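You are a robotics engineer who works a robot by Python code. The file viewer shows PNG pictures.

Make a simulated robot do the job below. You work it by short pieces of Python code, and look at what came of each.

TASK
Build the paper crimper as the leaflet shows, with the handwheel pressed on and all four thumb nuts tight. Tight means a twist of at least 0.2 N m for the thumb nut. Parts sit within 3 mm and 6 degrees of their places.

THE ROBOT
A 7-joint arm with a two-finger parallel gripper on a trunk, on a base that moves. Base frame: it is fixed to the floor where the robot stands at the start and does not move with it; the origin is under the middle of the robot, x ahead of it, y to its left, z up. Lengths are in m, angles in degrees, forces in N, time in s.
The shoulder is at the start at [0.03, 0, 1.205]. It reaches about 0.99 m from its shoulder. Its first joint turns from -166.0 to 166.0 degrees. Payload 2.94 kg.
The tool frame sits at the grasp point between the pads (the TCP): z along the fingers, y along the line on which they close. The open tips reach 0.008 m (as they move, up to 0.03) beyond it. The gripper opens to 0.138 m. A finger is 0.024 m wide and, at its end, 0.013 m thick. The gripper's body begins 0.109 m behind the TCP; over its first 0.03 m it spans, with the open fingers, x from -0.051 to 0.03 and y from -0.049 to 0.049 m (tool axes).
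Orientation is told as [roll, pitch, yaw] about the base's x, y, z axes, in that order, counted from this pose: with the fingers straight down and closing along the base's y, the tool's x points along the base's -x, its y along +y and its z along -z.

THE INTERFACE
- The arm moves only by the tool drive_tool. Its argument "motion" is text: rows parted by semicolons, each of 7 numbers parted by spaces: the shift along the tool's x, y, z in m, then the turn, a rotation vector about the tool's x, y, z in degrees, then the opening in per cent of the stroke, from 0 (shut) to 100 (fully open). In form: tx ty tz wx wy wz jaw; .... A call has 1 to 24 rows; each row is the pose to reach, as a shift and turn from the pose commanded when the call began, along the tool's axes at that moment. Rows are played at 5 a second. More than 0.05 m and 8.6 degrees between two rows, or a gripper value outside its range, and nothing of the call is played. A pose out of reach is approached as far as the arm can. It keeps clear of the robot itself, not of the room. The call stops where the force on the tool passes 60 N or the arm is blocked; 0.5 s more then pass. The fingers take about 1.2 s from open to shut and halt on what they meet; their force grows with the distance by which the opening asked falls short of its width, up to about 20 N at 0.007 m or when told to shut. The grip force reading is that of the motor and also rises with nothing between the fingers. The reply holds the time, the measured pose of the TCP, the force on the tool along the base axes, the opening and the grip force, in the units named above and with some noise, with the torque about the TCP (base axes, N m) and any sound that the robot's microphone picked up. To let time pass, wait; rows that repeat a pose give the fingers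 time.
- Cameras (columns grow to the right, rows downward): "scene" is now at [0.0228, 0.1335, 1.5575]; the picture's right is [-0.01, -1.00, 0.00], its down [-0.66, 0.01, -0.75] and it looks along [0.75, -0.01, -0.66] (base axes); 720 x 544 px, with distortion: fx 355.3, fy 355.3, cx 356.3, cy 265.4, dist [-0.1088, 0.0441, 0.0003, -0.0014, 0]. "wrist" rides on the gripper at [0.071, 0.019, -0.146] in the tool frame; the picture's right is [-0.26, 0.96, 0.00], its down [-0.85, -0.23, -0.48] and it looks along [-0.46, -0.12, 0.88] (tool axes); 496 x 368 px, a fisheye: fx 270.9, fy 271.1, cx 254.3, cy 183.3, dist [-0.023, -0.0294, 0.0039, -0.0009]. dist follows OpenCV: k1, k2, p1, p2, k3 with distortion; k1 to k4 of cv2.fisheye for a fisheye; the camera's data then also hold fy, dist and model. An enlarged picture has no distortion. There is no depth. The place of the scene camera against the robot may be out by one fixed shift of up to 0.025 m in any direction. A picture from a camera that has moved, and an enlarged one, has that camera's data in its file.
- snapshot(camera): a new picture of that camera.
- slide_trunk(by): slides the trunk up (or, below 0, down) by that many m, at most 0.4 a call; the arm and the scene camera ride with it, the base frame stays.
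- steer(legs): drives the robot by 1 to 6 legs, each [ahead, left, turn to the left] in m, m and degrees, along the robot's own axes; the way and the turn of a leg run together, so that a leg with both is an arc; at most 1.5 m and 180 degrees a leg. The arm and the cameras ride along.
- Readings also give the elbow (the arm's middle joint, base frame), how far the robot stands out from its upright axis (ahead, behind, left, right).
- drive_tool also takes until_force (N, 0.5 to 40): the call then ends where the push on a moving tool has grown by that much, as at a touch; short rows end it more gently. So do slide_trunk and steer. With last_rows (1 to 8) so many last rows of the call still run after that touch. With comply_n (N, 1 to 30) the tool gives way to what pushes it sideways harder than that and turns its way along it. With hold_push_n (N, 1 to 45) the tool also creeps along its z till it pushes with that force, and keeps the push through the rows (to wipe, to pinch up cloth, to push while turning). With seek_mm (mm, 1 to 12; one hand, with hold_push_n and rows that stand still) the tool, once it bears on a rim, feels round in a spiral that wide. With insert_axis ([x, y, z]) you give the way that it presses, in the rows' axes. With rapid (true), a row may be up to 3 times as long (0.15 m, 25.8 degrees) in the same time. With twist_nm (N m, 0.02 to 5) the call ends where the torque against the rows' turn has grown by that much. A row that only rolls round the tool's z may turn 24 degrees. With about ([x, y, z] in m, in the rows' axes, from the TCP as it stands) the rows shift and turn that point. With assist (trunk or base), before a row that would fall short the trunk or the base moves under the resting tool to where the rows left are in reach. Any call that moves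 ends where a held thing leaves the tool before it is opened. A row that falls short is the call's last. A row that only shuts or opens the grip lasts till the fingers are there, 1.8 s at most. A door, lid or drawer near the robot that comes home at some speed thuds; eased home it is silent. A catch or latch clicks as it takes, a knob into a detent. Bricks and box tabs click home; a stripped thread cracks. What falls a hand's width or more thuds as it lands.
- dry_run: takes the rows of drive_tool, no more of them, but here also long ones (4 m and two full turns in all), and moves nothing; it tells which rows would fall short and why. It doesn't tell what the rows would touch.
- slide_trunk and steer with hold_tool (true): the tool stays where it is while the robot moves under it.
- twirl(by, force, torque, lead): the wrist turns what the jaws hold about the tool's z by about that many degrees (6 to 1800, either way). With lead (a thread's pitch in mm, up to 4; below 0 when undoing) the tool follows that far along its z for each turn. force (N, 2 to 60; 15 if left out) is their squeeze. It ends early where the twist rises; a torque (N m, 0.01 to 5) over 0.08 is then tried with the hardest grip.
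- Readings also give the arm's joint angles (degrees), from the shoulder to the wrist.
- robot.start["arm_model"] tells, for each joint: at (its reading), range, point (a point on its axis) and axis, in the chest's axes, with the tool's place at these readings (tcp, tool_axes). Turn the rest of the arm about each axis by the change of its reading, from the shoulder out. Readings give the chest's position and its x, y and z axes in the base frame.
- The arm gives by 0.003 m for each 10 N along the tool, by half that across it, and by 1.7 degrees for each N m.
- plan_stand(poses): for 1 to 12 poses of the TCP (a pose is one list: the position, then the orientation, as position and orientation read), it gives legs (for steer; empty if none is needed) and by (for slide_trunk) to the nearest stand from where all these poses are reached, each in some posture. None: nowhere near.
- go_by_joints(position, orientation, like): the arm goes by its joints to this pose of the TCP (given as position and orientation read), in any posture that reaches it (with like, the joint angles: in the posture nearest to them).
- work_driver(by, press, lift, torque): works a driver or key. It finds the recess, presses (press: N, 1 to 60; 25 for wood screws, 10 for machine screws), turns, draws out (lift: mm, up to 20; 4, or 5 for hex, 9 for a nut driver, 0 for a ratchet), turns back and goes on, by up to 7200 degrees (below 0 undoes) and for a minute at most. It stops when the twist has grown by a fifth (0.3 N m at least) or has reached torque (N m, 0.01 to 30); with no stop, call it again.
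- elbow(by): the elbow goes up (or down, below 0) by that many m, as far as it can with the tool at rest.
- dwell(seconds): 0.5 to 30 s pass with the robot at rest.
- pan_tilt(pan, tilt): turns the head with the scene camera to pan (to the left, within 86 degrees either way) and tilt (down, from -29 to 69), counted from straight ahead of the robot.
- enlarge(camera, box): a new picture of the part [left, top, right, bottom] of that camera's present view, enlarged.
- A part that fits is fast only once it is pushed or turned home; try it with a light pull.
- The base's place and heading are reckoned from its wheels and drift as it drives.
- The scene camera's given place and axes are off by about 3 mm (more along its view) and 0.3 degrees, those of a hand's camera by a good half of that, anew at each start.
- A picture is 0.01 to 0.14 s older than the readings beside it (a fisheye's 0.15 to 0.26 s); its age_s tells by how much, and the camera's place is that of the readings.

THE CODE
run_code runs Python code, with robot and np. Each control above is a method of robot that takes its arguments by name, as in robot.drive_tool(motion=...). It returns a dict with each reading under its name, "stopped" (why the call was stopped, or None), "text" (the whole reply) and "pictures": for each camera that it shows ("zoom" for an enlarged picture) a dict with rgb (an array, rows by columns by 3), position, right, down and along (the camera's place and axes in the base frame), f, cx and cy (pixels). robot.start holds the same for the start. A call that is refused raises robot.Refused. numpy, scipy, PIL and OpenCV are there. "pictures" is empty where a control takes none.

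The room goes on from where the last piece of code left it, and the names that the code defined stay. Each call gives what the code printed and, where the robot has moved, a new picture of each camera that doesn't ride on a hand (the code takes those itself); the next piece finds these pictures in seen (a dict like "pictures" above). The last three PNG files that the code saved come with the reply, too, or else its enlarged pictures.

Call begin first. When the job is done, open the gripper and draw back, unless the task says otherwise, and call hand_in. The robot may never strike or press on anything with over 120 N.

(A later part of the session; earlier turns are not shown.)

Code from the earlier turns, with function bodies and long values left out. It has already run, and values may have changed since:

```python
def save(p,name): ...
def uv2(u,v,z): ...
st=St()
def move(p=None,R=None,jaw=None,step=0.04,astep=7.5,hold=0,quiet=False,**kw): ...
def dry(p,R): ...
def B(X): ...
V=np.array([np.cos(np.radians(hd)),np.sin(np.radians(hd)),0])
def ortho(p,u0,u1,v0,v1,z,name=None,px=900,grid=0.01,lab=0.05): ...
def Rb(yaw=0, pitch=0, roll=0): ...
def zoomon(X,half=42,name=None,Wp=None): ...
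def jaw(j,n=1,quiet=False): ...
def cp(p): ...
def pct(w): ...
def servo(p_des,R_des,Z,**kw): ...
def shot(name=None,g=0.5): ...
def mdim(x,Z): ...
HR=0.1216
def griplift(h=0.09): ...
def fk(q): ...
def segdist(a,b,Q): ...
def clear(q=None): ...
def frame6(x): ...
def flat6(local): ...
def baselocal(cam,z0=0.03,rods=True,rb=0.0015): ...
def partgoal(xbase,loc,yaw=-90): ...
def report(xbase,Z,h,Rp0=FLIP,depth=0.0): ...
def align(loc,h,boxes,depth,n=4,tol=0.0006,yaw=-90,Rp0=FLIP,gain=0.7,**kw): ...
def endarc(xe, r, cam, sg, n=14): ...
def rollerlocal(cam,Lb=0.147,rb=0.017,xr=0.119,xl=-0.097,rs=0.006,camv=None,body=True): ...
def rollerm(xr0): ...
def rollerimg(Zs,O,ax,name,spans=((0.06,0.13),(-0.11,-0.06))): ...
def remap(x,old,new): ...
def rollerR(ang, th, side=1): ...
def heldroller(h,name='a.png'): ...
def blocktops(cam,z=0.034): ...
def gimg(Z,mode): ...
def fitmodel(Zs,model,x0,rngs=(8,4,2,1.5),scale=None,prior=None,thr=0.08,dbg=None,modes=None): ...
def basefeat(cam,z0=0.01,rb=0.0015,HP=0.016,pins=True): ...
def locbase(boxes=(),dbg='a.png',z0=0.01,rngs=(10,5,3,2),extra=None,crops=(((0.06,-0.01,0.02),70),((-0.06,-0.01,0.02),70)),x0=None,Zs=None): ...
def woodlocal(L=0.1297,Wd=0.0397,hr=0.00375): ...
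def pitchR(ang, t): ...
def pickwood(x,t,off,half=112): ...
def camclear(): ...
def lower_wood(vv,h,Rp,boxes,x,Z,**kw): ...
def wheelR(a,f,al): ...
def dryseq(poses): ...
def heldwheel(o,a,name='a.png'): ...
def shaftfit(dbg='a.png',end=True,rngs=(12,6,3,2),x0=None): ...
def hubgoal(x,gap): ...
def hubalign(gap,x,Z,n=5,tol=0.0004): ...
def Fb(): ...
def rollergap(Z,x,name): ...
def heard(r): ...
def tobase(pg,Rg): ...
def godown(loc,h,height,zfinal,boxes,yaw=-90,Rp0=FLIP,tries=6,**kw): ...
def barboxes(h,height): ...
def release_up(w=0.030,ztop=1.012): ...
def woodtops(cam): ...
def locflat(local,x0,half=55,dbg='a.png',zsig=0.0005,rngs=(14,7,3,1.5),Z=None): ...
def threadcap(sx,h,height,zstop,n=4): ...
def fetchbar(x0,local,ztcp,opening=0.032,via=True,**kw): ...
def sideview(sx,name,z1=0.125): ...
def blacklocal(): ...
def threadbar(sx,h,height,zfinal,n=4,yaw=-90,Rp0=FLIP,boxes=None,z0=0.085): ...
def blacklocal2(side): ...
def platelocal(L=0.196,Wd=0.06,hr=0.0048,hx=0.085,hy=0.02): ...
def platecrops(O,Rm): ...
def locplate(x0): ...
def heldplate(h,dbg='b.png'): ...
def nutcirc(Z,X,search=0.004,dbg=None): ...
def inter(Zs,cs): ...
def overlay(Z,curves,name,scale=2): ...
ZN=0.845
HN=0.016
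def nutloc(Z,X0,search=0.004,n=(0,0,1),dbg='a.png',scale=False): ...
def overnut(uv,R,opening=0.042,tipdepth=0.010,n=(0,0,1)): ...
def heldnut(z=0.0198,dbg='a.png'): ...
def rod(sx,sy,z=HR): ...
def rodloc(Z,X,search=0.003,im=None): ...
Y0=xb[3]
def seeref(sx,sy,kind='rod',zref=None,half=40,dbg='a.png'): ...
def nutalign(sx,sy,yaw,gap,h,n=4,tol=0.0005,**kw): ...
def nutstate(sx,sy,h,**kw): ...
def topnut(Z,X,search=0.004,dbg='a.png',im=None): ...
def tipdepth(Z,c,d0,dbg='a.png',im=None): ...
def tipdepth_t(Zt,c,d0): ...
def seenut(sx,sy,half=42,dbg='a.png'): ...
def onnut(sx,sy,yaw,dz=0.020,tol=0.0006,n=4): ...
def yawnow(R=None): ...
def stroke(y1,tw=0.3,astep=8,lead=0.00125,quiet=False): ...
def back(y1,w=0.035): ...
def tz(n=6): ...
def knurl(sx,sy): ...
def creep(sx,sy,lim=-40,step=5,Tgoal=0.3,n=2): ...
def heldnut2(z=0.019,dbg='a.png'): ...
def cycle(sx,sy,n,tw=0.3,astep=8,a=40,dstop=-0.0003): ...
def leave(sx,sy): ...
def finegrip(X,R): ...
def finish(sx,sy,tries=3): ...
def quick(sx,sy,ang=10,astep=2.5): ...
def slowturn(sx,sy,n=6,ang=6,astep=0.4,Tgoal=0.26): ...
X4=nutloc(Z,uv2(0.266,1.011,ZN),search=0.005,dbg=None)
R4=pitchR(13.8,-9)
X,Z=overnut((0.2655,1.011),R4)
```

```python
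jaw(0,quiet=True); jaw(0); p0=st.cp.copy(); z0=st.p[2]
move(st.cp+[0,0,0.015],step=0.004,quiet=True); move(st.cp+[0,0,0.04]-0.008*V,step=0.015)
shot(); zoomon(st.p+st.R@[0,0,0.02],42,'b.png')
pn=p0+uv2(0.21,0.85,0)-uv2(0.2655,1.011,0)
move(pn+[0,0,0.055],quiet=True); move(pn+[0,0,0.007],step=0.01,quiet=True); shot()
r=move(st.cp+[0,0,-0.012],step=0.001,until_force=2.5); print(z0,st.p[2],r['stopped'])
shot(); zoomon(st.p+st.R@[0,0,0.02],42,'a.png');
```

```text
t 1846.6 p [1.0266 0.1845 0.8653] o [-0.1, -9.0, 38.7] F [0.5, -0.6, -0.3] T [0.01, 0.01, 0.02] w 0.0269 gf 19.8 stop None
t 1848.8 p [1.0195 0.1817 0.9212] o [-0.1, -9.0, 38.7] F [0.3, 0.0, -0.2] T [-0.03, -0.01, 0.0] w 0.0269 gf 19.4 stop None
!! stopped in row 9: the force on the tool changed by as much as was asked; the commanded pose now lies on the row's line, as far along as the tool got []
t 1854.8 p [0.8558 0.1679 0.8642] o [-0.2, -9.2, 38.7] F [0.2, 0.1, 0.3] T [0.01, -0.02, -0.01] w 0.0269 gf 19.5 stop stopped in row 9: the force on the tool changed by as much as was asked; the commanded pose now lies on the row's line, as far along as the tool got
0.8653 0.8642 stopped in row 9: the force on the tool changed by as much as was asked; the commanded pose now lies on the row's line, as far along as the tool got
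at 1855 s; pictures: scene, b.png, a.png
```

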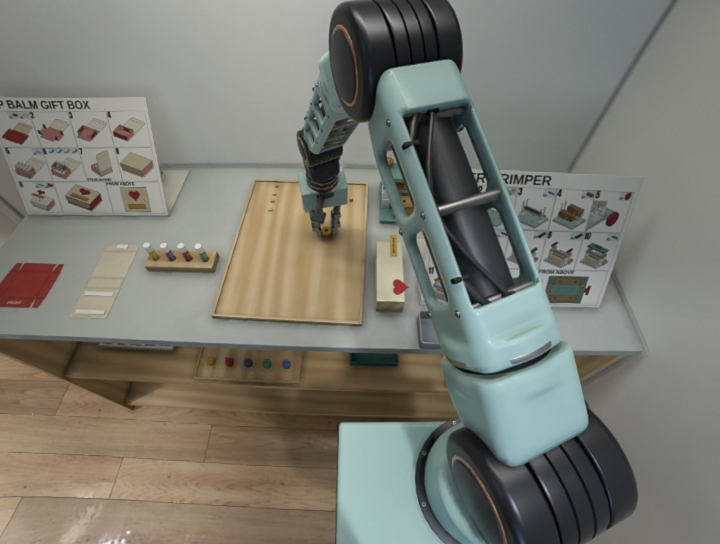

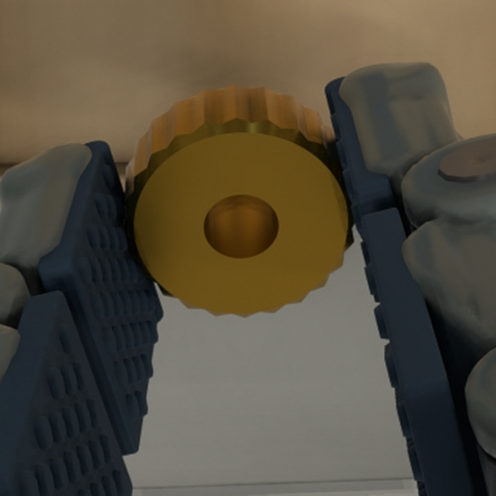

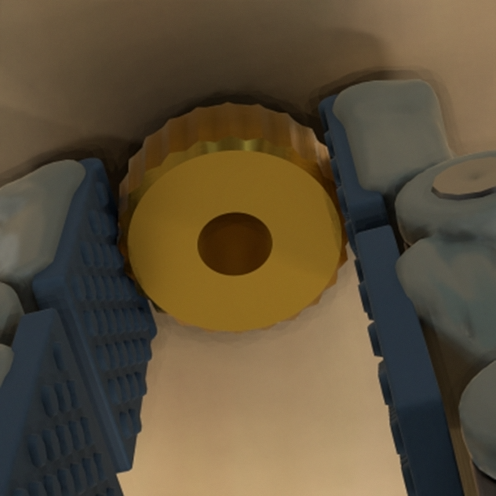

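```python
jaw(pct(0.042),quiet=True); move(st.cp+[0,0,0.03],step=0.008,quiet=True)
X,Z=overnut((0.21,0.85),Rb(0)); hN=finegrip(X,Rb(0))
move(st.cp+[0,0,0.015],step=0.004,quiet=True); move(np.r_[st.cp[:2],1.045],step=0.025)
pg=rod(-1,-1)+[0,0,0.035+0.052]; print(dry(pg,Rb(Y0)))
move(uv2(0.28,0.92,1.045),Rb(Y0),quiet=True); move(pg,Rb(Y0),step=0.03); print(clear(),camclear())
h2=heldnut2(dbg='b.png')
W=shot('w.png'); Z=cp(zoomon(rod(-1,0),50)); im=Z['rgb'].copy()
ct=rodloc(Z,rod(-1,-1),im=im); save(im,'a.png'); print(st.r['joint angles'])
```

```text
nut r 4.396 inl 1.00 dz 0.70 | R 12.546 inl 0.72 dz 1.36 | off [ 0.01 -0.01  0.  ]
nut in tool [-0.3176  1.1907 50.7692] [0.2097 0.8504 0.845 ]
nut r 4.377 inl 1.00 dz -0.11 | R 12.492 inl 0.80 dz 0.48 | off [ 0.   -0.01  0.  ]
nut in tool [ 0.0179 -0.026  37.7457] [0.2096 0.8492 0.845 ]
nut r 4.379 inl 1.00 dz -0.04 | R 12.498 inl 0.83 dz 0.56 | off [ 0. -0.  0.]
t 1862.9 p [0.8602 0.1688 0.8644] o [-0.2, 0.1, 25.0] F [-0.2, 0.0, -0.7] T [-0.02, 0.0, 0.05] w 0.0419 gf 0.0 stop None
nut r 4.377 inl 1.00 dz -0.13 | R 12.506 inl 0.90 dz 0.61 | off [ 0.01 -0.01  0.  ]
nut in tool [ 0.3077  0.2942 19.695 ]
nut r 4.375 inl 1.00 dz -0.18 | R 12.504 inl 0.87 dz 0.58 | off [ 0. -0.  0.]
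nut in tool [ 0.3334  0.33   19.6949]
nut r 4.376 inl 1.00 dz -0.16 | R 12.503 inl 0.87 dz 0.57 | off [ 0.01 -0.01  0.  ]
nut in tool [ 0.3288  0.3411 19.695 ]
nut r 4.376 inl 1.00 dz -0.17 | R 12.503 inl 0.85 dz 0.58 | off [ 0.   -0.01  0.  ]
nut in tool [ 0.3135  0.3283 19.695 ]
t 1866.6 p [0.8596 0.1702 0.8641] o [-0.2, 0.1, 25.0] F [-0.9, -0.5, 0.0] T [0.04, -0.03, -0.03] w 0.0275 gf 19.9 stop None
held nut [ 0.2   0.21 19.  ] r 4.381 1.00 scaled [ 0.31  0.24 18.76]
t 1870.1 p [0.8573 0.1706 1.0457] o [-0.2, 0.2, 25.0] F [0.2, -0.9, -0.7] T [-0.01, 0.03, -0.01] w 0.0275 gf 19.6 stop None
every row is in reach
t 1872.2 p [1.0112 0.0738 1.0435] o [-0.1, -0.2, 24.0] F [-0.5, 1.8, -0.8] T [-0.01, 0.0, 0.0] w 0.0275 gf 20.5 stop None
{'upper': np.float64(0.356), 'fore': np.float64(0.26), 'hand': np.float64(0.163), 'cam': np.float64(0.166), 'wrist': array([0.36 , 0.948, 1.316]), 'elbow': array([0.4  , 0.604, 1.379])} 0.138
held nut [ 0.21  0.21 19.  ] r 4.394 0.97 scaled [ 0.51  0.29 18.28]
  rod [-85.34 -20.32 121.6 ] r 2.95 inl 0.97
[-6.4, 54.7, -1.3, 51.2, 1.0, 74.0, 7.5]
at 1873 s; pictures: scene, b.png, w.png, a.png
```

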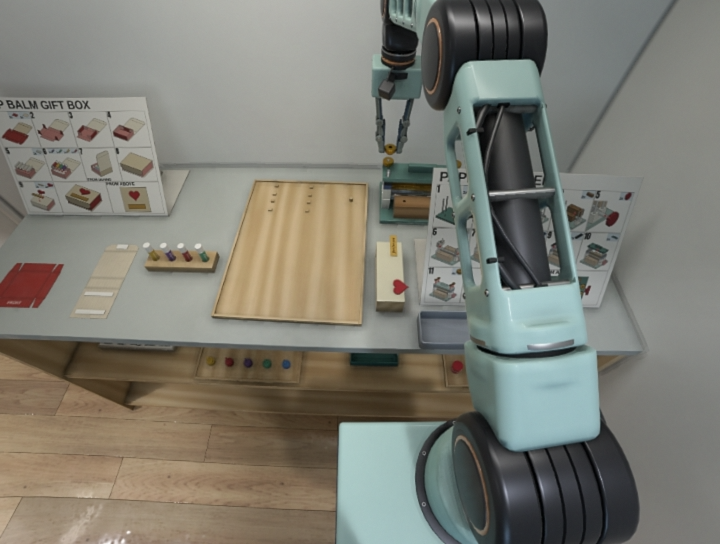

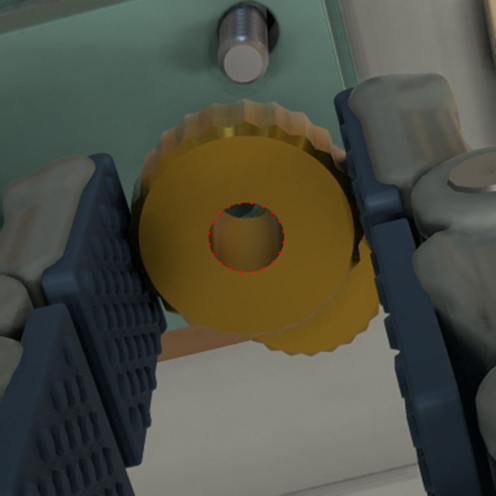

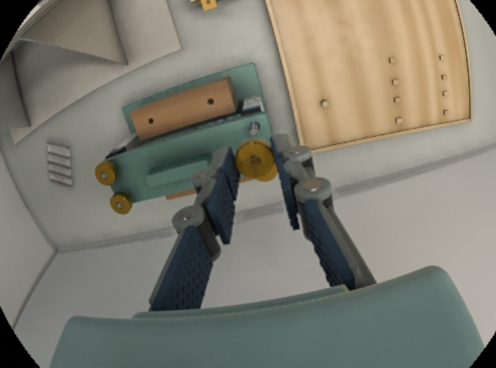

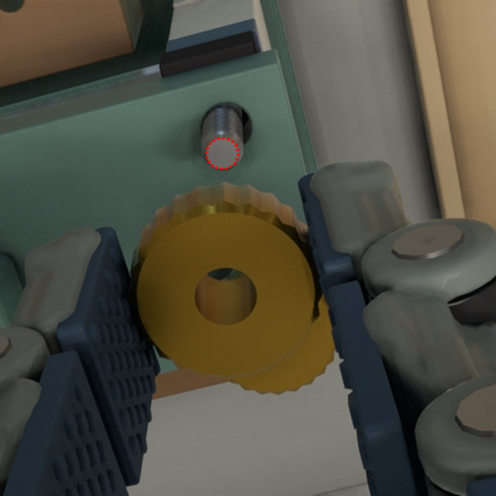

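```python
hN=np.array([0.00035,0.00025,0.0186])
servo(ct+[0,0,0.005]-Rb(Y0)@(hN+[0,0,HN]),Rb(Y0),Z,step=0.008,until_force=4)
e=nutalign(-1,-1,0,0.003,hN,n=6)
if np.linalg.norm(e[:2])<0.0008:
    r=move(st.cp+[0,0,-0.020],step=0.001,until_force=3); print(heard(r))
    e=nutstate(-1,-1,hN); h2=heldnut2(dbg='b.png')
```

```text
t 1875.5 p [1.0114 0.0739 0.9991] o [-0.1, -0.1, 23.5] F [0.4, 0.3, -0.3] T [0.0, -0.02, 0.02] w 0.0275 gf 19.8 stop None
  rod [-85.94  19.53 121.6 ] r 2.97 inl 1.00
nut bottom rel. rod tip [ 0.26 -0.06  6.93] rot [0.04 0.04 0.12]
  rod [-85.59  21.02 121.6 ] r 3.00 inl 1.00
nut bottom rel. rod tip [ 0.09 -0.63  3.69] rot [0.04 0.13 0.13]
  rod [-85.59  20.68 121.6 ] r 2.99 inl 1.00
nut bottom rel. rod tip [ 0.19 -0.6   2.55] rot [-0.05 -0.25  0.2 ]
  rod [-85.22  19.96 121.6 ] r 2.97 inl 1.00
nut bottom rel. rod tip [0.25 0.78 2.58] rot [-0.04 -0.23  0.12]
  rod [-85.18  20.   121.6 ] r 2.98 inl 1.00
nut bottom rel. rod tip [ 0.11 -0.21  3.16] rot [-0.21  0.16 -0.31]
!! stopped in row 19: the force on the tool changed by as much as was asked; the commanded pose now lies on the row's line, as far along as the tool got []
t 1884.5 p [1.0117 0.0738 0.9811] o [0.2, -0.3, 24.0] F [0.3, 0.2, 0.8] T [-0.01, 0.01, 0.03] w 0.0275 gf 19.2 stop stopped in row 19: the force on the tool changed by as much as was asked; the commanded pose now lies on the row's line, as far along as the tool got
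[]
  rod [-85.59  19.97 121.6 ] r 2.98 inl 1.00
nut bottom rel. rod tip [ -0.08   0.05 -11.55] F [0.21 0.17 0.2 ] T [0.01, 0.02, 0.02]
held nut [ 0.25  0.25 19.  ] r 4.375 1.00 scaled [ 0.26  0.25 18.99]
at 1886 s; pictures: scene, a.png, b.png
```

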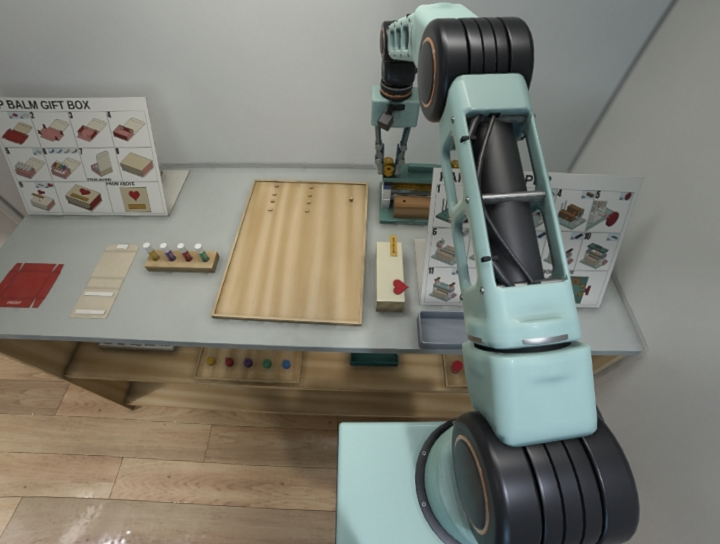

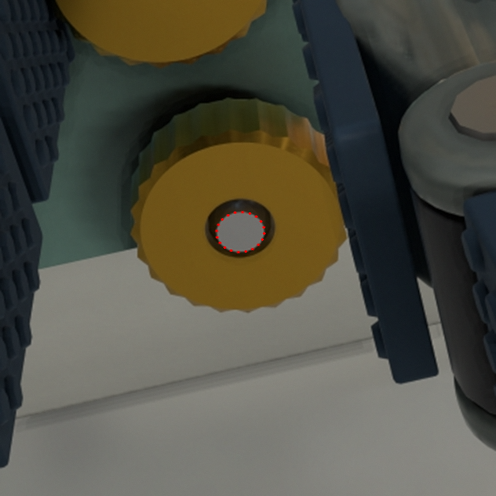

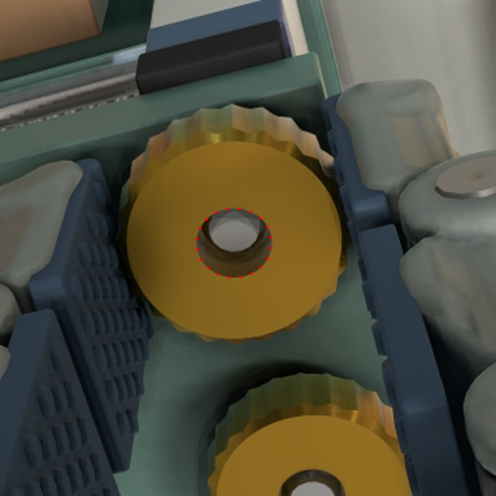

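```python
st.nd[(-1,-1)]=0.0042
r=move(st.cp+[0,0,-0.0008],step=0.0008,hold=1); r=stroke(-40,0.3,5); st.nd[(-1,-1)]-=0.00012
if not r['stopped']:
    back(40); r=cycle(-1,-1,8)
print(r and r['text']); seenut(-1,-1);
```

```text
t 1886.0 p [1.0117 0.0738 0.9811] o [0.2, -0.3, 24.0] F [0.4, -0.9, 1.9] T [0.01, 0.03, 0.02] w 0.0275 gf 19.3 stop None
stroke 0.3 -> -40.2 F [0.33 0.8  2.81] T [-0.03, -0.02, 0.02] w 0.0275 None []
  nut [-85.59 -20.33 125.68] tip depth 3.17 q 1.00 0.67 in tool [-0.4   0.28 17.9 ]
  nut [-85.67 -20.72 125.68] tip depth 3.19 q 1.00 0.68 in tool [ 0.61  0.11 18.65]
stroke 40.1 -> -40.1 F [0.64 0.09 0.13] T [0.0, 0.01, 0.02] w 0.027 None []
  nut [-86.07 -21.03 125.43] tip depth 3.09 q 1.00 0.68 in tool [-0.47  1.01 18.76]
  nut [-85.94 -20.05 125.43] tip depth 3.03 q 1.00 0.70 in tool [ 0.25  0.35 19.54]
stroke 40.0 -> -40.2 F [3.11 0.13 0.62] T [-0.06, -0.05, 0.05] w 0.0257 None []
  nut [-85.63 -20.46 124.53] tip depth 2.93 q 1.00 0.72 in tool [ 0.27 -0.3  20.09]
stroke 40.0 -> -40.1 F [ 3.18  0.06 -0.27] T [-0.03, -0.02, 0.05] w 0.0267 None []
  nut [-85.42 -20.12 124.77] tip depth 3.17 q 1.00 0.75 in tool [ 1.42 -0.38 18.99]
  nut [-86.47 -20.22 124.8 ] tip depth 3.20 q 1.00 0.78 in tool [-0.89  0.03 19.99]
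stroke 40.0 -> -40.1 F [-0.29  0.08 -0.21] T [0.0, -0.02, 0.01] w 0.0275 None []
  nut [-85.15 -20.99 124.51] tip depth 2.91 q 1.00 0.92 in tool [-0.75  0.02 19.76]
stroke 39.9 -> -39.7 F [-0.31 -0.24 -0.25] T [0.0, -0.03, -0.03] w 0.0273 None []
  nut [-85.36 -20.81 124.3 ] tip depth 2.70 q 1.00 0.98 in tool [-0.86 -0.12 19.37]
stroke 40.0 -> -40.0 F [-1.17 -1.95  0.57] T [-0.01, 0.02, 0.02] w 0.0255 None []
  nut [-85.1  -21.25 124.08] tip depth 2.48 q 1.00 1.00 in tool [-0.43  0.35 19.48]
stroke 40.1 -> -39.9 F [ 0.   -0.36 -0.13] T [0.05, -0.02, -0.01] w 0.0266 None []
  nut [-84.87 -20.14 123.8 ] tip depth 2.20 q 1.00 1.00 in tool [-0.78 -0.22 19.71]
stroke 40.1 -> -40.3 F [-0.56  0.41  0.38] T [-0.01, 0.01, -0.02] w 0.0277 None []
None
  nut [-85.21 -20.01 123.52] tip depth 1.92 q 1.00 1.00 in tool [-1.06 -0.62 19.48]
at 1953 s; pictures: scene, a.png
```

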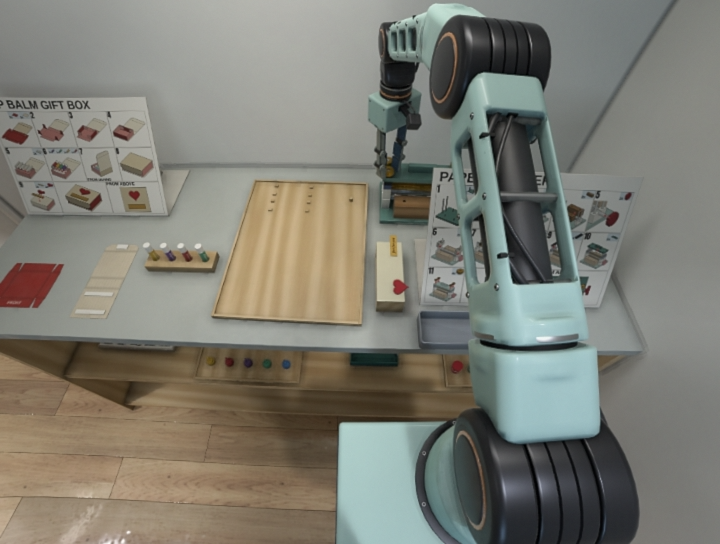

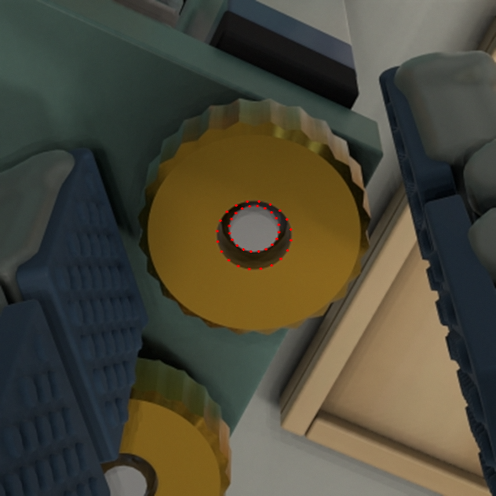

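```python
r=cycle(-1,-1,13,dstop=-0.00040); print(r and r['text'])
if r is None:
    jaw(0); T=creep(-1,-1,Tgoal=0.27); seenut(-1,-1)
```

```text
nut [-85.19 -20.07 123.53] tip depth 1.93 q 1.00 1.00 in tool [-1.07 -0.58 19.4 ]
  nut [-85.41 -20.1  123.53] tip depth 1.93 q 1.00 1.00 in tool [-0.43 -0.01 19.58]
stroke 40.0 -> -40.2 F [ 0.11 -0.8  -0.07] T [0.03, 0.08, -0.02] w 0.0273 None []
  nut [-85.16 -20.09 123.25] tip depth 1.65 q 1.00 1.00 in tool [ 0.68 -0.06 19.9 ]
stroke 40.0 -> -40.5 F [ 1.27 -0.25  0.  ] T [0.01, 0.0, 0.03] w 0.0256 None []
  nut [-86.06 -20.58 122.98] tip depth 1.38 q 1.00 1.00 in tool [ 0.48  0.06 19.48]
stroke 40.0 -> -40.4 F [0.29 0.72 0.04] T [0.0, 0.01, -0.02] w 0.0269 None []
  nut [-84.85 -20.07 122.7 ] tip depth 1.10 q 0.98 1.00 in tool [-0.03 -0.25 19.65]
stroke 39.9 -> -40.2 F [ 1.46 -0.13 -0.07] T [0.01, 0.01, 0.02] w 0.0276 None []
  nut [-85.45 -20.24 122.43] tip depth 0.83 q 0.98 1.00 in tool [ 0.41  1.23 19.97]
  nut [-85.26 -20.98 122.43] tip depth 0.83 q 0.98 1.00 in tool [ 0.88 -0.03 18.2 ]
stroke 40.0 -> -40.3 F [ 1.46  3.3  -0.26] T [0.07, -0.08, 0.02] w 0.0272 None []
  nut [-85.58 -20.41 122.16] tip depth 0.56 q 0.98 1.00 in tool [-0.66 -0.6  19.64]
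  nut [-85.53 -20.47 122.16] tip depth 0.56 q 0.98 1.00 in tool [-0.21 -0.26 19.91]
stroke 40.1 -> -40.3 F [ 1.8  -0.09 -0.32] T [-0.02, -0.02, 0.0] w 0.0258 None []
  nut [-85.39 -19.72 121.89] tip depth 0.29 q 0.95 1.00 in tool [-0.37  0.11 19.09]
stroke 39.9 -> -40.0 F [ 0.71 -0.13  0.5 ] T [0.04, -0.01, -0.01] w 0.0268 None []
  nut [-85.28 -19.87 121.62] tip depth 0.02 q 0.93 1.00 in tool [ 0.31 -0.34 19.25]
stroke 40.0 -> -40.5 F [1.39 2.09 0.01] T [-0.01, -0.09, 0.01] w 0.0277 None []
  nut [-84.89 -20.21 121.35] tip depth -0.25 q 0.93 1.00 in tool [ 0.53 -0.01 18.39]
  nut [-85.29 -20.57 121.36] tip depth -0.24 q 0.93 1.00 in tool [-0.06  0.75 19.47]
stroke 39.8 -> -40.0 F [ 2.09 -0.63  0.17] T [0.01, -0.01, -0.02] w 0.0269 None []
  nut [-84.74 -20.77 121.08] tip depth -0.52 q 0.87 1.00 in tool [ 0.75  0.33 18.86]
None
t 2022.3 p [1.0123 0.0735 0.9756] o [-0.1, 0.0, 63.7] F [0.3, 0.2, -0.9] T [-0.02, 0.04, -0.05] w 0.0255 gf 20.0 stop None
hand 5.0 nut 5.0 (5.0) T 0.037 0.0255 [ 0.44  2.48 -0.61] []
hand 10.0 nut 9.9 (4.9) T 0.013 0.0255 [-0.07 -0.33 -0.4 ] []
hand 14.9 nut 15.0 (5.1) T 0.010 0.0255 [ 0.04 -1.02 -0.15] []
hand 20.1 nut 20.0 (5.0) T -0.030 0.0255 [0.02 2.35 0.08] []
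hand 24.8 nut 24.8 (4.8) T -0.003 0.0255 [-0.35  2.48 -0.43] []
hand 30.0 nut 29.9 (5.1) T 0.040 0.0255 [-0.14  2.52 -0.18] []
hand 35.1 nut 35.0 (5.1) T 0.003 0.0255 [ 0.03 -0.7   0.28] []
hand 40.1 nut 40.0 (5.0) T 0.017 0.0255 [ 2.18 -1.31 -0.12] []
hand 44.9 nut 45.0 (5.0) T 0.023 0.0255 [ 0.63 -0.92  0.16] []
hand 50.0 nut 50.0 (4.9) T 0.027 0.0255 [ 0.4  -1.01  0.06] []
hand 54.8 nut 54.9 (4.9) T 0.010 0.0255 [-0.   -0.98  0.21] []
hand 60.2 nut 60.0 (5.1) T 0.030 0.0255 [ 2.1   1.81 -0.04] []
hand 65.0 nut 65.0 (5.0) T 0.033 0.0255 [ 0.73  2.89 -0.05] []
hand 70.0 nut 70.0 (5.0) T 0.030 0.0255 [ 0.11  2.51 -1.8 ] []
hand 75.0 nut 75.0 (5.0) T 0.050 0.0255 [2.87 0.1  0.12] []
hand 80.0 nut 80.1 (5.0) T 0.073 0.0255 [ 2.77 -0.25  0.22] []
  nut [-85.72 -19.97 120.89] tip depth -0.71 q 0.73 1.00 in tool [ 0.67  0.41 18.91]
at 2062 s; pictures: scene, a.png
```

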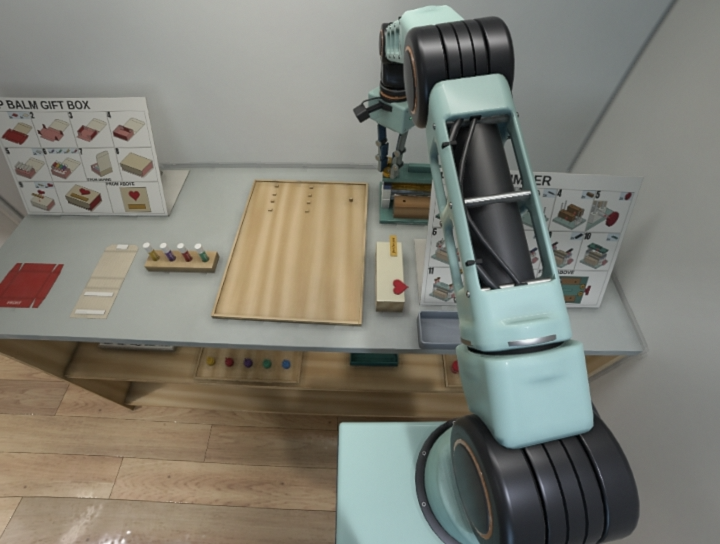

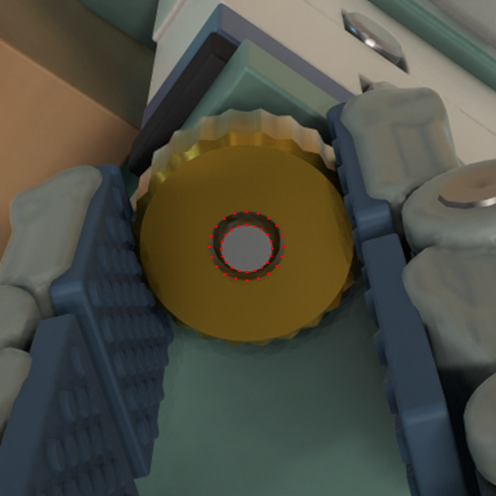

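```python
st.flat=yawnow()
ok=slowturn(-1,-1,12,ang=10,astep=0.7); print(ok); seenut(-1,-1);
```

```text
nut [-85.64 -19.72 120.86] tip depth -0.74 q 0.78 1.00 in tool [-0.18  0.06 19.71]
yaw -4.6 hand 9.9 nut 9.7 total 9.7 T end 0.12 rest 0.062 0.0254 [ 0.49 -0.39 -0.2 ] []
yaw -14.3 hand 9.7 nut 9.7 total 19.4 T end 0.14 rest 0.050 0.0254 [-0.2  -0.09  0.12] []
yaw -24.5 hand 10.2 nut 10.1 total 29.5 T end 0.15 rest 0.072 0.0254 [ 0.51 -0.09  0.57] []
yaw -34.2 hand 9.7 nut 9.7 total 39.2 T end 0.19 rest 0.085 0.0254 [-0.16 -0.19  0.21] []
  nut [-85.56 -19.84 120.79] tip depth -0.81 q 0.80 1.00 in tool [ 0.26  0.43 19.84]
yaw 1.5 hand 9.8 nut 9.2 total 48.4 T end 0.18 rest 0.085 0.0254 [ 0.25 -0.24 -0.04] []
yaw -8.2 hand 9.7 nut 9.3 total 57.7 T end 0.28 rest 0.100 0.0254 [0.34 2.92 0.03] []
yaw -18.7 hand 10.5 nut 9.7 total 67.4 T end 0.24 rest 0.102 0.0254 [ 0.11  2.92 -0.15] []
yaw -28.4 hand 9.7 nut 9.8 total 77.2 T end 0.21 rest 0.097 0.0254 [ 0.31 -1.91 -2.98] []
yaw -38.4 hand 10.0 nut 9.5 total 86.7 T end 0.26 rest 0.120 0.0258 [ 0.54 -1.37  0.1 ] []
  nut [-85.56 -19.83 120.7 ] tip depth -0.90 q 0.78 1.00 in tool [ 0.04  0.09 19.65]
yaw -1.3 hand 10.1 nut 7.9 total 94.6 T end 0.33 rest 0.150 0.0258 [ 2.32 -0.69 -0.07] []
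yaw -11.0 hand 9.7 nut 3.7 total 98.3 T end 0.18 rest 0.122 0.0267 [ 0.51 -1.3  -3.02] []
  nut [-85.38 -18.81 120.67] tip depth -0.93 q 0.77 1.00 in tool [-0.53 -0.32 20.48]
  nut [-86.02 -20.21 120.68] tip depth -0.92 q 0.77 1.00 in tool [-0.17 -0.14 18.5 ]
yaw -12.7 hand 9.6 nut 7.2 total 105.5 T end 0.35 rest 0.145 0.0262 [0.3  0.26 0.14] []
False
  nut [-86.06 -20.38 120.67] tip depth -0.93 q 0.72 1.00 in tool [ 0.17  0.33 18.69]
at 2155 s; pictures: scene, a.png
```

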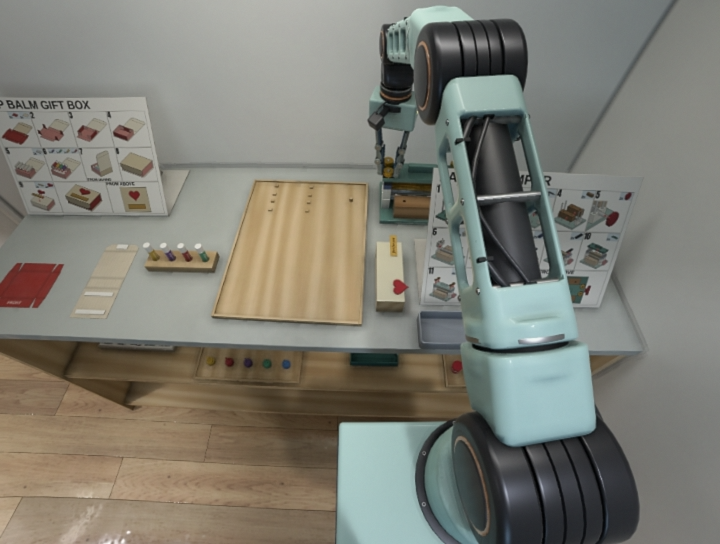

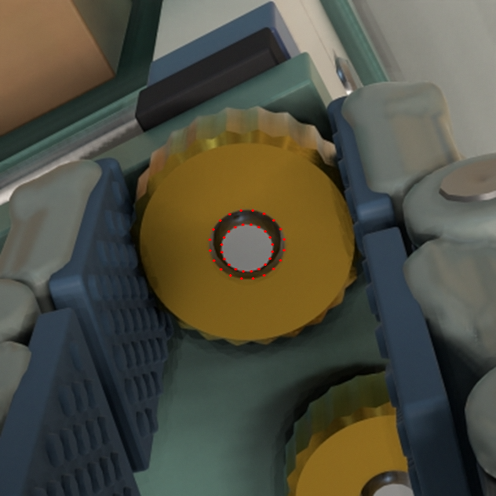

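```python
ok=slowturn(-1,-1,14,ang=6,astep=0.4); print(ok)
if ok: creep(-1,-1,lim=yawnow(st.cR)-3,step=1,Tgoal=0.42,n=4)
seenut(-1,-1);
```

```text
yaw -18.7 hand 6.0 nut 3.5 total 3.5 T end 0.33 rest 0.143 0.0265 [-0.09 -0.4   0.11] []
  nut [-86.27 -20.35 120.66] tip depth -0.94 q 0.75 1.00 in tool [ 0.21  0.27 18.25]
yaw -19.1 hand 5.5 nut 3.3 total 6.9 T end 0.32 rest 0.140 0.026 [-0.01  0.17  0.35] []
yaw -25.2 hand 6.1 nut 3.5 total 10.4 T end 0.37 rest 0.147 0.0264 [-0.16 -0.03 -0.43] []
  nut [-85.47 -20.27 120.65] tip depth -0.95 q 0.77 1.00 in tool [-0.06  0.33 17.92]
  nut [-85.53 -20.5  120.64] tip depth -0.96 q 0.77 1.00 in tool [-0.25  0.23 19.73]
yaw 19.0 hand 5.6 nut 2.9 total 13.3 T end 0.28 rest 0.145 0.0259 [3.07 0.38 0.28] []
yaw 13.1 hand 5.9 nut 2.9 total 16.2 T end 0.27 rest 0.178 0.0264 [-0.43  2.49  0.15] []
  nut [-85.25 -20.44 120.64] tip depth -0.96 q 0.78 1.00 in tool [-0.15 -0.21 19.18]
yaw 13.4 hand 5.4 nut 2.8 total 19.0 T end 0.20 rest 0.125 0.0262 [ 0.23 -1.02 -2.6 ] []
yaw 7.2 hand 6.2 nut 1.9 total 20.9 T end 0.22 rest 0.155 0.0263 [ 0.21 -0.9  -0.11] []
  nut [-86.13 -20.52 120.64] tip depth -0.96 q 0.78 1.00 in tool [-0.17  0.05 19.37]
yaw 8.5 hand 5.5 nut 3.0 total 23.8 T end 0.34 rest 0.175 0.0261 [0.12 0.27 0.04] []
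yaw 2.6 hand 5.9 nut 2.7 total 26.5 T end 0.30 rest 0.158 0.0265 [-0.45 -0.06  0.09] []
  nut [-85.52 -19.49 120.63] tip depth -0.97 q 0.77 1.00 in tool [ 0.9   0.37 19.64]
  nut [-85.26 -20.58 120.62] tip depth -0.98 q 0.78 1.00 in tool [-0.18  0.25 18.93]
yaw 3.0 hand 5.8 nut 2.7 total 29.2 T end 0.32 rest 0.168 0.0258 [ 2.42  0.12 -0.08] []
yaw -2.9 hand 5.9 nut 2.1 total 31.3 T end 0.31 rest 0.153 0.0265 [ 0.38 -0.44 -0.27] []
  nut [-86.23 -19.6  120.63] tip depth -0.97 q 0.77 1.00 in tool [-0.08  0.28 19.26]
yaw -2.0 hand 5.5 nut 2.7 total 34.0 T end 0.32 rest 0.173 0.0257 [-0.39  0.07  0.26] []
yaw -8.1 hand 6.1 nut 2.0 total 36.0 T end 0.28 rest 0.180 0.0264 [-0.1  -0.37 -0.33] []
  nut [-85.86 -19.12 120.59] tip depth -1.01 q 0.75 1.00 in tool [-0.77 -0.23 19.57]
  nut [-85.82 -19.35 120.6 ] tip depth -1.00 q 0.77 1.00 in tool [-0.62 -0.18 18.18]
  nut [-85.9  -20.27 120.61] tip depth -0.99 q 0.75 1.00 in tool [ 0.47 -0.27 19.16]
yaw -6.5 hand 5.6 nut 2.3 total 38.3 T end 0.21 rest 0.160 0.0262 [ 0.44 -1.35 -2.98] []
False
  nut [-85.96 -20.29 120.6 ] tip depth -1.00 q 0.72 1.00 in tool [ 0.54  0.33 18.92]
at 2266 s; pictures: scene, a.png
```

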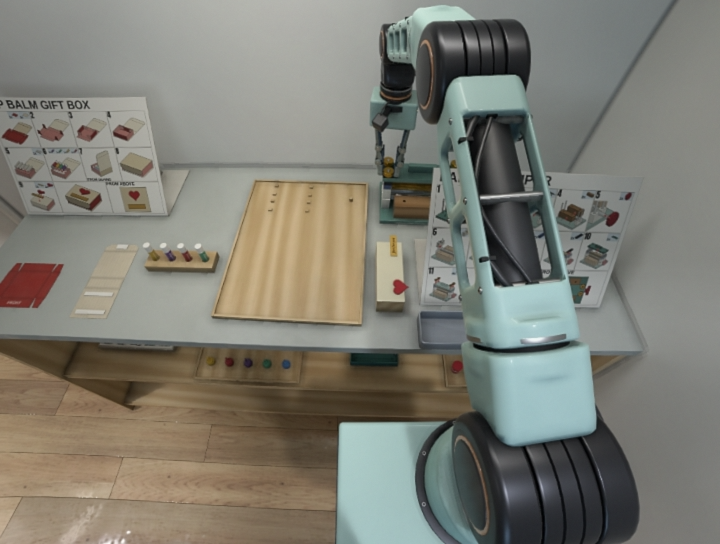

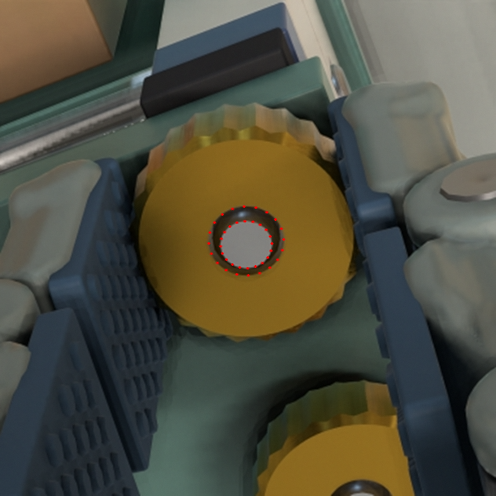

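```python
ok=slowturn(-1,-1,12,ang=5,astep=0.3); print(ok)
if ok: creep(-1,-1,lim=yawnow(st.cR)-3,step=1,Tgoal=0.42,n=4)
seenut(-1,-1);
```

```text
yaw -11.5 hand 5.0 nut 1.7 total 1.7 T end 0.25 rest 0.183 0.0265 [ 0.42 -1.16 -2.76] []
  nut [-85.87 -19.59 120.6 ] tip depth -1.00 q 0.77 1.00 in tool [-0.18  0.37 19.56]
yaw -9.8 hand 4.5 nut 2.1 total 3.8 T end 0.33 rest 0.190 0.026 [0.3  0.03 0.01] []
yaw -14.6 hand 4.8 nut 2.1 total 5.9 T end 0.28 rest 0.188 0.0264 [0.75 0.44 0.22] []
  nut [-85.6  -19.82 120.57] tip depth -1.03 q 0.75 1.00 in tool [ 0.16  0.09 19.89]
yaw -13.9 hand 4.6 nut 2.2 total 8.2 T end 0.40 rest 0.207 0.0262 [-0.06 -0.2  -0.13] []
yaw -18.7 hand 4.8 nut 2.0 total 10.2 T end 0.28 rest 0.203 0.0266 [0.67 0.14 0.08] []
  nut [-85.53 -20.15 120.58] tip depth -1.02 q 0.75 1.00 in tool [ 0.43  0.57 20.08]
  nut [-85.8  -20.08 120.58] tip depth -1.02 q 0.75 1.00 in tool [-0.82 -0.22 19.12]
  nut [-85.45 -19.98 120.59] tip depth -1.01 q 0.75 1.00 in tool [ 0.37 -0.37 17.63]
yaw -18.2 hand 4.6 nut 2.6 total 12.8 T end 0.27 rest 0.180 0.026 [ 0.34 -2.15 -2.72] []
yaw -23.2 hand 5.0 nut 1.8 total 14.5 T end 0.29 rest 0.163 0.0263 [ 0.24 -1.21 -2.57] []
  nut [-86.13 -20.02 120.57] tip depth -1.03 q 0.72 1.00 in tool [ 0.58  0.41 18.36]
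  nut [-85.89 -20.42 120.57] tip depth -1.03 q 0.72 1.00 in tool [-0.44  0.66 19.42]
  nut [-86.31 -19.13 120.57] tip depth -1.03 q 0.72 1.00 in tool [-0.33 -0.75 19.31]
yaw -22.6 hand 4.6 nut 2.1 total 16.7 T end 0.34 rest 0.193 0.0262 [ 3.16 -0.68 -0.12] []
yaw -27.4 hand 4.8 nut 1.7 total 18.4 T end 0.33 rest 0.198 0.0264 [ 3.05 -0.4  -0.02] []
  nut [-86.31 -20.66 120.57] tip depth -1.03 q 0.78 1.00 in tool [ 0.73  0.21 18.7 ]
  nut [-84.85 -21.04 120.58] tip depth -1.02 q 0.78 1.00 in tool [ 1.06  0.2  19.23]
  nut [-85.19 -20.34 120.58] tip depth -1.02 q 0.78 1.00 in tool [-0.07 -0.22 18.29]
yaw 18.8 hand 4.4 nut 1.9 total 20.3 T end 0.35 rest 0.213 0.026 [ 1.1   2.52 -0.02] []
yaw 13.9 hand 4.9 nut 1.2 total 21.5 T end 0.30 rest 0.235 0.0265 [-0.1   2.16  0.2 ] []
  nut [-85.24 -19.85 120.57] tip depth -1.03 q 0.78 1.00 in tool [-0.43 -0.21 19.23]
yaw 15.8 hand 4.4 nut 0.2 total 21.7 T end 0.33 rest 0.330 0.0263 [2.23 2.67 1.57] []
True
hand 0.9 nut -0.1 (-0.1) T 0.286 0.0263 [0.91 2.68 1.97] []
hand 2.0 nut -0.1 (0.0) T 0.274 0.0263 [2.55 0.89 0.5 ] []
hand 3.1 nut -0.2 (-0.1) T 0.268 0.0269 [2.46 1.17 0.69] []
  nut [-85.23 -19.85 120.57] tip depth -1.03 q 0.78 1.00 in tool [ 0.34  0.26 19.06]
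at 2380 s; pictures: scene, a.png
```

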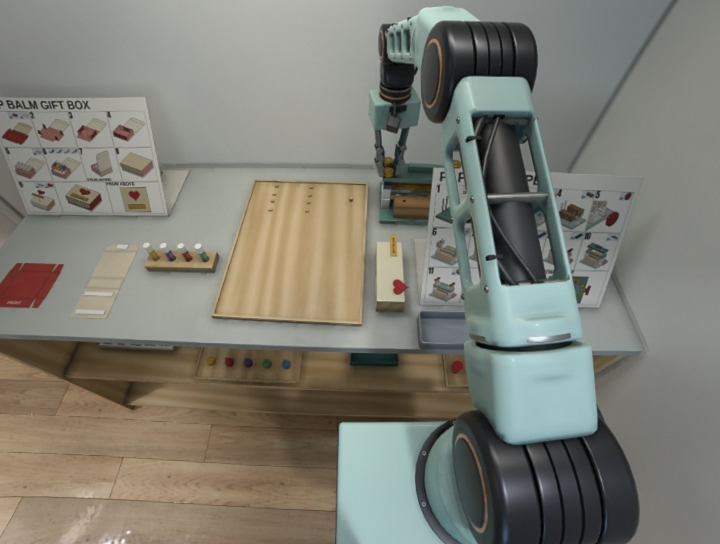

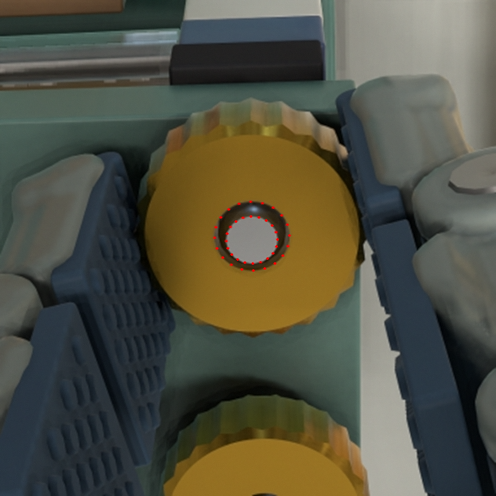

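```python
leave(-1,-1)
def retest(sx,sy,y):
    X=rod(sx,sy,HR+st.nd[(sx,sy)])
    move(X+[0,0,0.075],Rb(Y0+y),jaw=pct(0.036),step=0.03,quiet=True); move(X+[0,0,0.04],step=0.01,quiet=True)
    onnut(sx,sy,y,dz=0.037,n=4); onnut(sx,sy,y,dz=0.019,n=3); print('knurl now',knurl(sx,sy),'before',st.kn[(sx,sy)]); jaw(0)
    T=creep(sx,sy,lim=y-4,step=1,Tgoal=0.42,n=3); return T
T=retest(-1,1,-2)
```

```text
knurl 6.727170129351247
  nut [-86.14 -20.28 120.57] tip depth -1.03 q 0.77 1.00 in tool [-0.37 -0.45 19.36]
None
t 2384.4 p [1.0117 0.0746 1.0385] o [-0.1, 0.4, 36.5] F [-0.5, 0.0, 0.9] T [-0.03, 0.01, 0.0] w 0.0348 gf 0.2 stop None
  nut [-85.96  20.11 120.74] tip depth -0.86 q 0.83 1.00 in tool [-0.07  0.92 38.85]
  nut [-86.01  20.02 120.73] tip depth -0.87 q 0.85 1.00 in tool [-0.13  0.06 38.4 ]
  nut [-85.42  20.22 120.72] tip depth -0.88 q 0.85 1.00 in tool [ 0.64  0.04 36.51]
  nut [-85.23  20.05 120.73] tip depth -0.87 q 0.82 1.00 in tool [-0.24 -0.09 37.15]
  nut [-85.21  20.04 120.72] tip depth -0.88 q 0.82 1.00 in tool [-0.22 -0.11 37.1 ]
  nut [-85.81  20.49 120.73] tip depth -0.87 q 0.82 1.00 in tool [-0.43  0.29 19.54]
knurl now 14.990036867803074 before 14.1
t 2394.1 p [1.0482 0.0898 0.976 ] o [-0.3, 0.0, 21.6] F [0.7, 0.3, -0.2] T [-0.02, -0.01, 0.0] w 0.0254 gf 19.5 stop None
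hand 0.7 nut 0.8 (0.8) T 0.110 0.0254 [-0.14  0.25 -0.07] []
hand 1.4 nut 1.3 (0.5) T 0.315 0.0254 [ 0.02 -0.11  0.27] []
hand 2.3 nut 1.3 (-0.0) T 0.365 0.0261 [ 0.02 -0.29  0.07] []
hand 3.2 nut 1.2 (-0.1) T 0.273 0.0261 [-0.16 -2.1  -0.3 ] []
at 2405 s; pictures: scene, a.png
```

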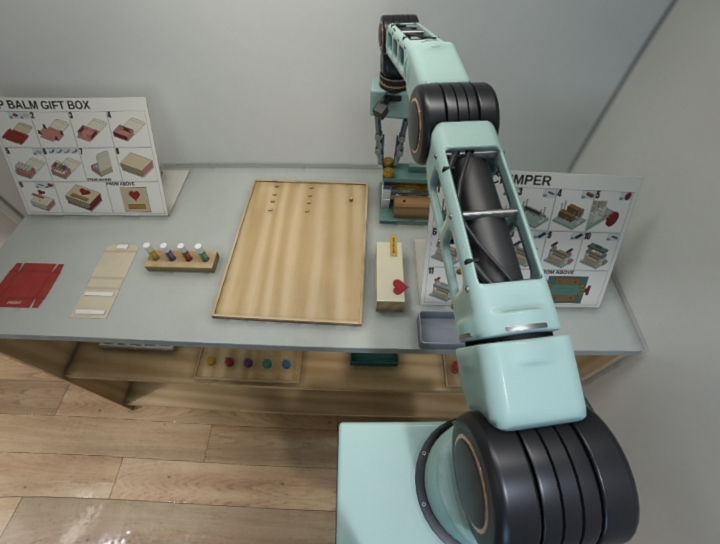

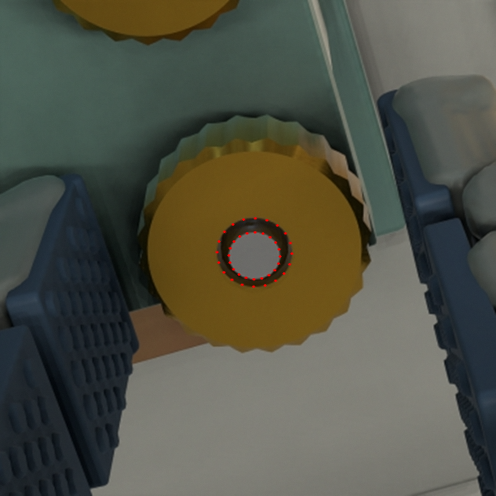

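```python
print('gripped',knurl(-1,1))
move(R=st.R,quiet=True); jaw(pct(0.035),quiet=True)
for s in (0,5,25,30,30):
    if s: robot.dwell(seconds=s)
    print(round(st.r['t']),[round(knurl(-1,1),2) for i in range(2)])
```

```text
gripped 13.54226266328038
2406 [np.float64(13.94), np.float64(13.95)]
2407 [np.float64(13.96), np.float64(13.92)]
2413 [np.float64(13.94), np.float64(13.96)]
2439 [np.float64(13.95), np.float64(13.95)]
2470 [np.float64(13.93), np.float64(13.95)]
at 2501 s; pictures: scene, 4674_zoom.png, 4678_zoom.png, 4681_zoom.png
```

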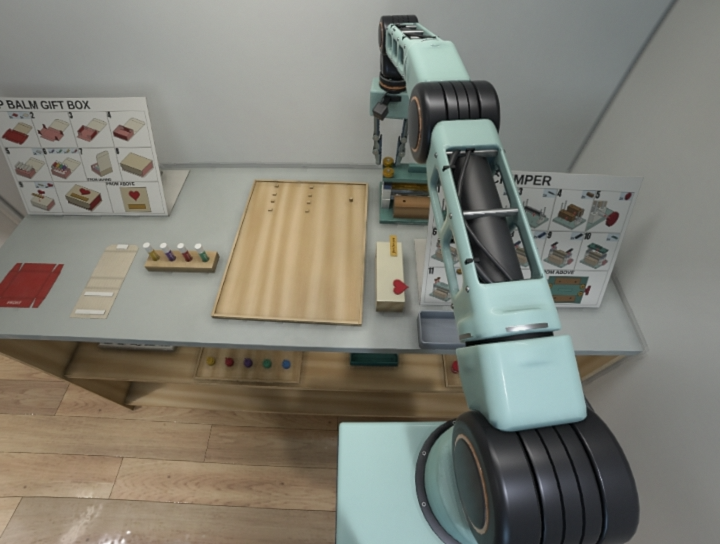

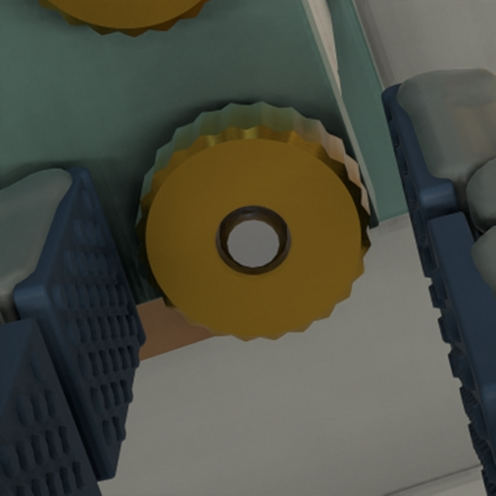

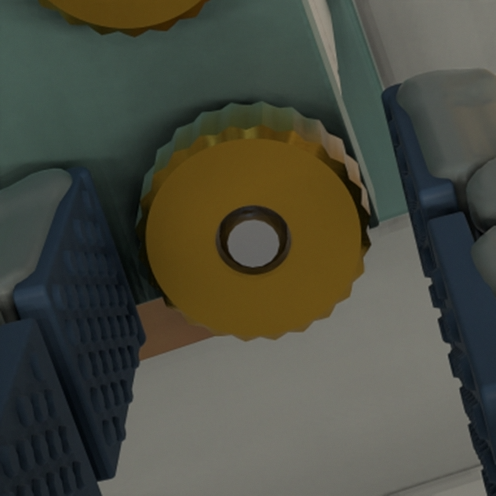

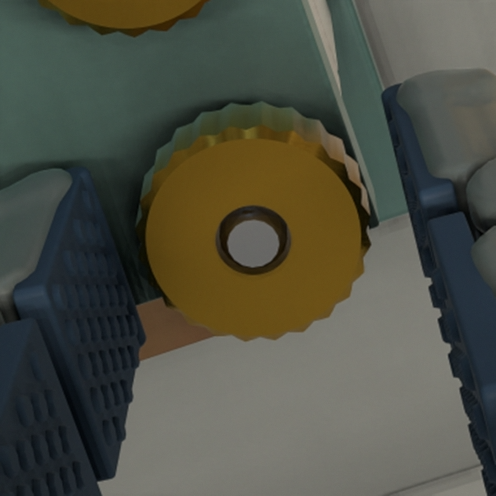

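```python
leave(-1,1)
T=retest(1,1,21)
if T<0.25:
    st.flat=yawnow(); print(slowturn(1,1,4,ang=5,astep=0.3))
leave(1,1)
T=retest(1,-1,23)
```

```text
knurl 14.011934760698944
  nut [-85.76  19.67 120.72] tip depth -0.88 q 0.83 1.00 in tool [ 0.57 -0.29 19.38]
None
t 2505.4 p [1.0486 0.0904 1.0397] o [-0.1, -0.1, 18.6] F [0.2, 0.4, -0.1] T [0.03, 0.02, 0.03] w 0.0352 gf 0.0 stop None
  nut [ 84.78  19.46 120.74] tip depth -0.86 q 1.00 1.00 in tool [-0.72  0.56 38.15]
  nut [ 84.06  19.45 120.73] tip depth -0.87 q 1.00 1.00 in tool [ 0.07  0.79 37.33]
  nut [ 84.69  19.92 120.74] tip depth -0.86 q 1.00 1.00 in tool [ 0.49 -0.07 37.15]
  nut [ 84.73  19.92 120.73] tip depth -0.87 q 1.00 1.00 in tool [ 0.46 -0.08 37.15]
  nut [ 84.45  20.27 120.73] tip depth -0.87 q 1.00 1.00 in tool [ 0.13  0.05 20.06]
  nut [ 84.56  19.45 120.73] tip depth -0.87 q 1.00 1.00 in tool [ 0.25  0.11 18.85]
knurl now 7.222862827925933 before 6.654893326886696
t 2515.2 p [ 1.1163 -0.0662  0.9759] o [-0.4, -0.1, 44.8] F [0.0, 0.7, 0.1] T [0.03, 0.01, 0.07] w 0.0256 gf 19.7 stop None
hand 0.8 nut 0.7 (0.7) T 0.160 0.0256 [ 0.04  2.77 -0.07] []
hand 1.9 nut 0.8 (0.0) T 0.298 0.0256 [ 0.67 -0.23  0.25] []
hand 2.7 nut 0.9 (0.1) T 0.388 0.0258 [-0.11  0.31  0.03] []
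hand 3.8 nut 1.0 (0.1) T 0.335 0.0258 [ 0.26 -0.13  0.12] []
knurl 6.549323406778316
  nut [ 84.41  19.53 120.73] tip depth -0.87 q 1.00 1.00 in tool [-0.35 -0.18 18.02]
None
t 2530.5 p [ 1.1153 -0.0656  1.0398] o [-0.8, 0.1, 41.0] F [-0.5, 1.1, 0.0] T [0.01, 0.0, 0.01] w 0.0353 gf 0.0 stop None
  nut [ 84.38 -19.29 120.62] tip depth -0.98 q 0.73 1.00 in tool [ 0.65  0.72 40.37]
  nut [ 84.52 -19.28 120.62] tip depth -0.98 q 0.73 1.00 in tool [-0.27  0.42 36.99]
  nut [ 84.55 -19.38 120.62] tip depth -0.98 q 0.72 1.00 in tool [-0.14  0.46 36.96]
  nut [ 84.34 -19.85 120.63] tip depth -0.97 q 0.73 1.00 in tool [-0.36 -0.95 19.27]
  nut [ 83.53 -20.4  120.61] tip depth -0.99 q 0.75 1.00 in tool [ 0.48  0.47 17.55]
knurl now 7.2623138991132405 before 7.0978179739134974
t 2538.4 p [ 1.0801 -0.0811  0.9742] o [0.4, -0.2, 46.9] F [-0.4, 0.3, -0.7] T [0.07, 0.0, -0.02] w 0.0263 gf 19.7 stop None
hand 1.0 nut 0.1 (0.1) T 0.107 0.0254 [0.14 0.11 0.08] []
hand 2.0 nut 0.4 (0.4) T 0.133 0.0254 [-0.14 -0.08  0.16] []
hand 2.7 nut 0.7 (0.2) T 0.255 0.0254 [-0.08 -0.91 -2.95] []
hand 3.6 nut 0.9 (0.2) T 0.290 0.0254 [ 0.1  -1.04 -3.21] []
at 2550 s; pictures: scene, a.png
```

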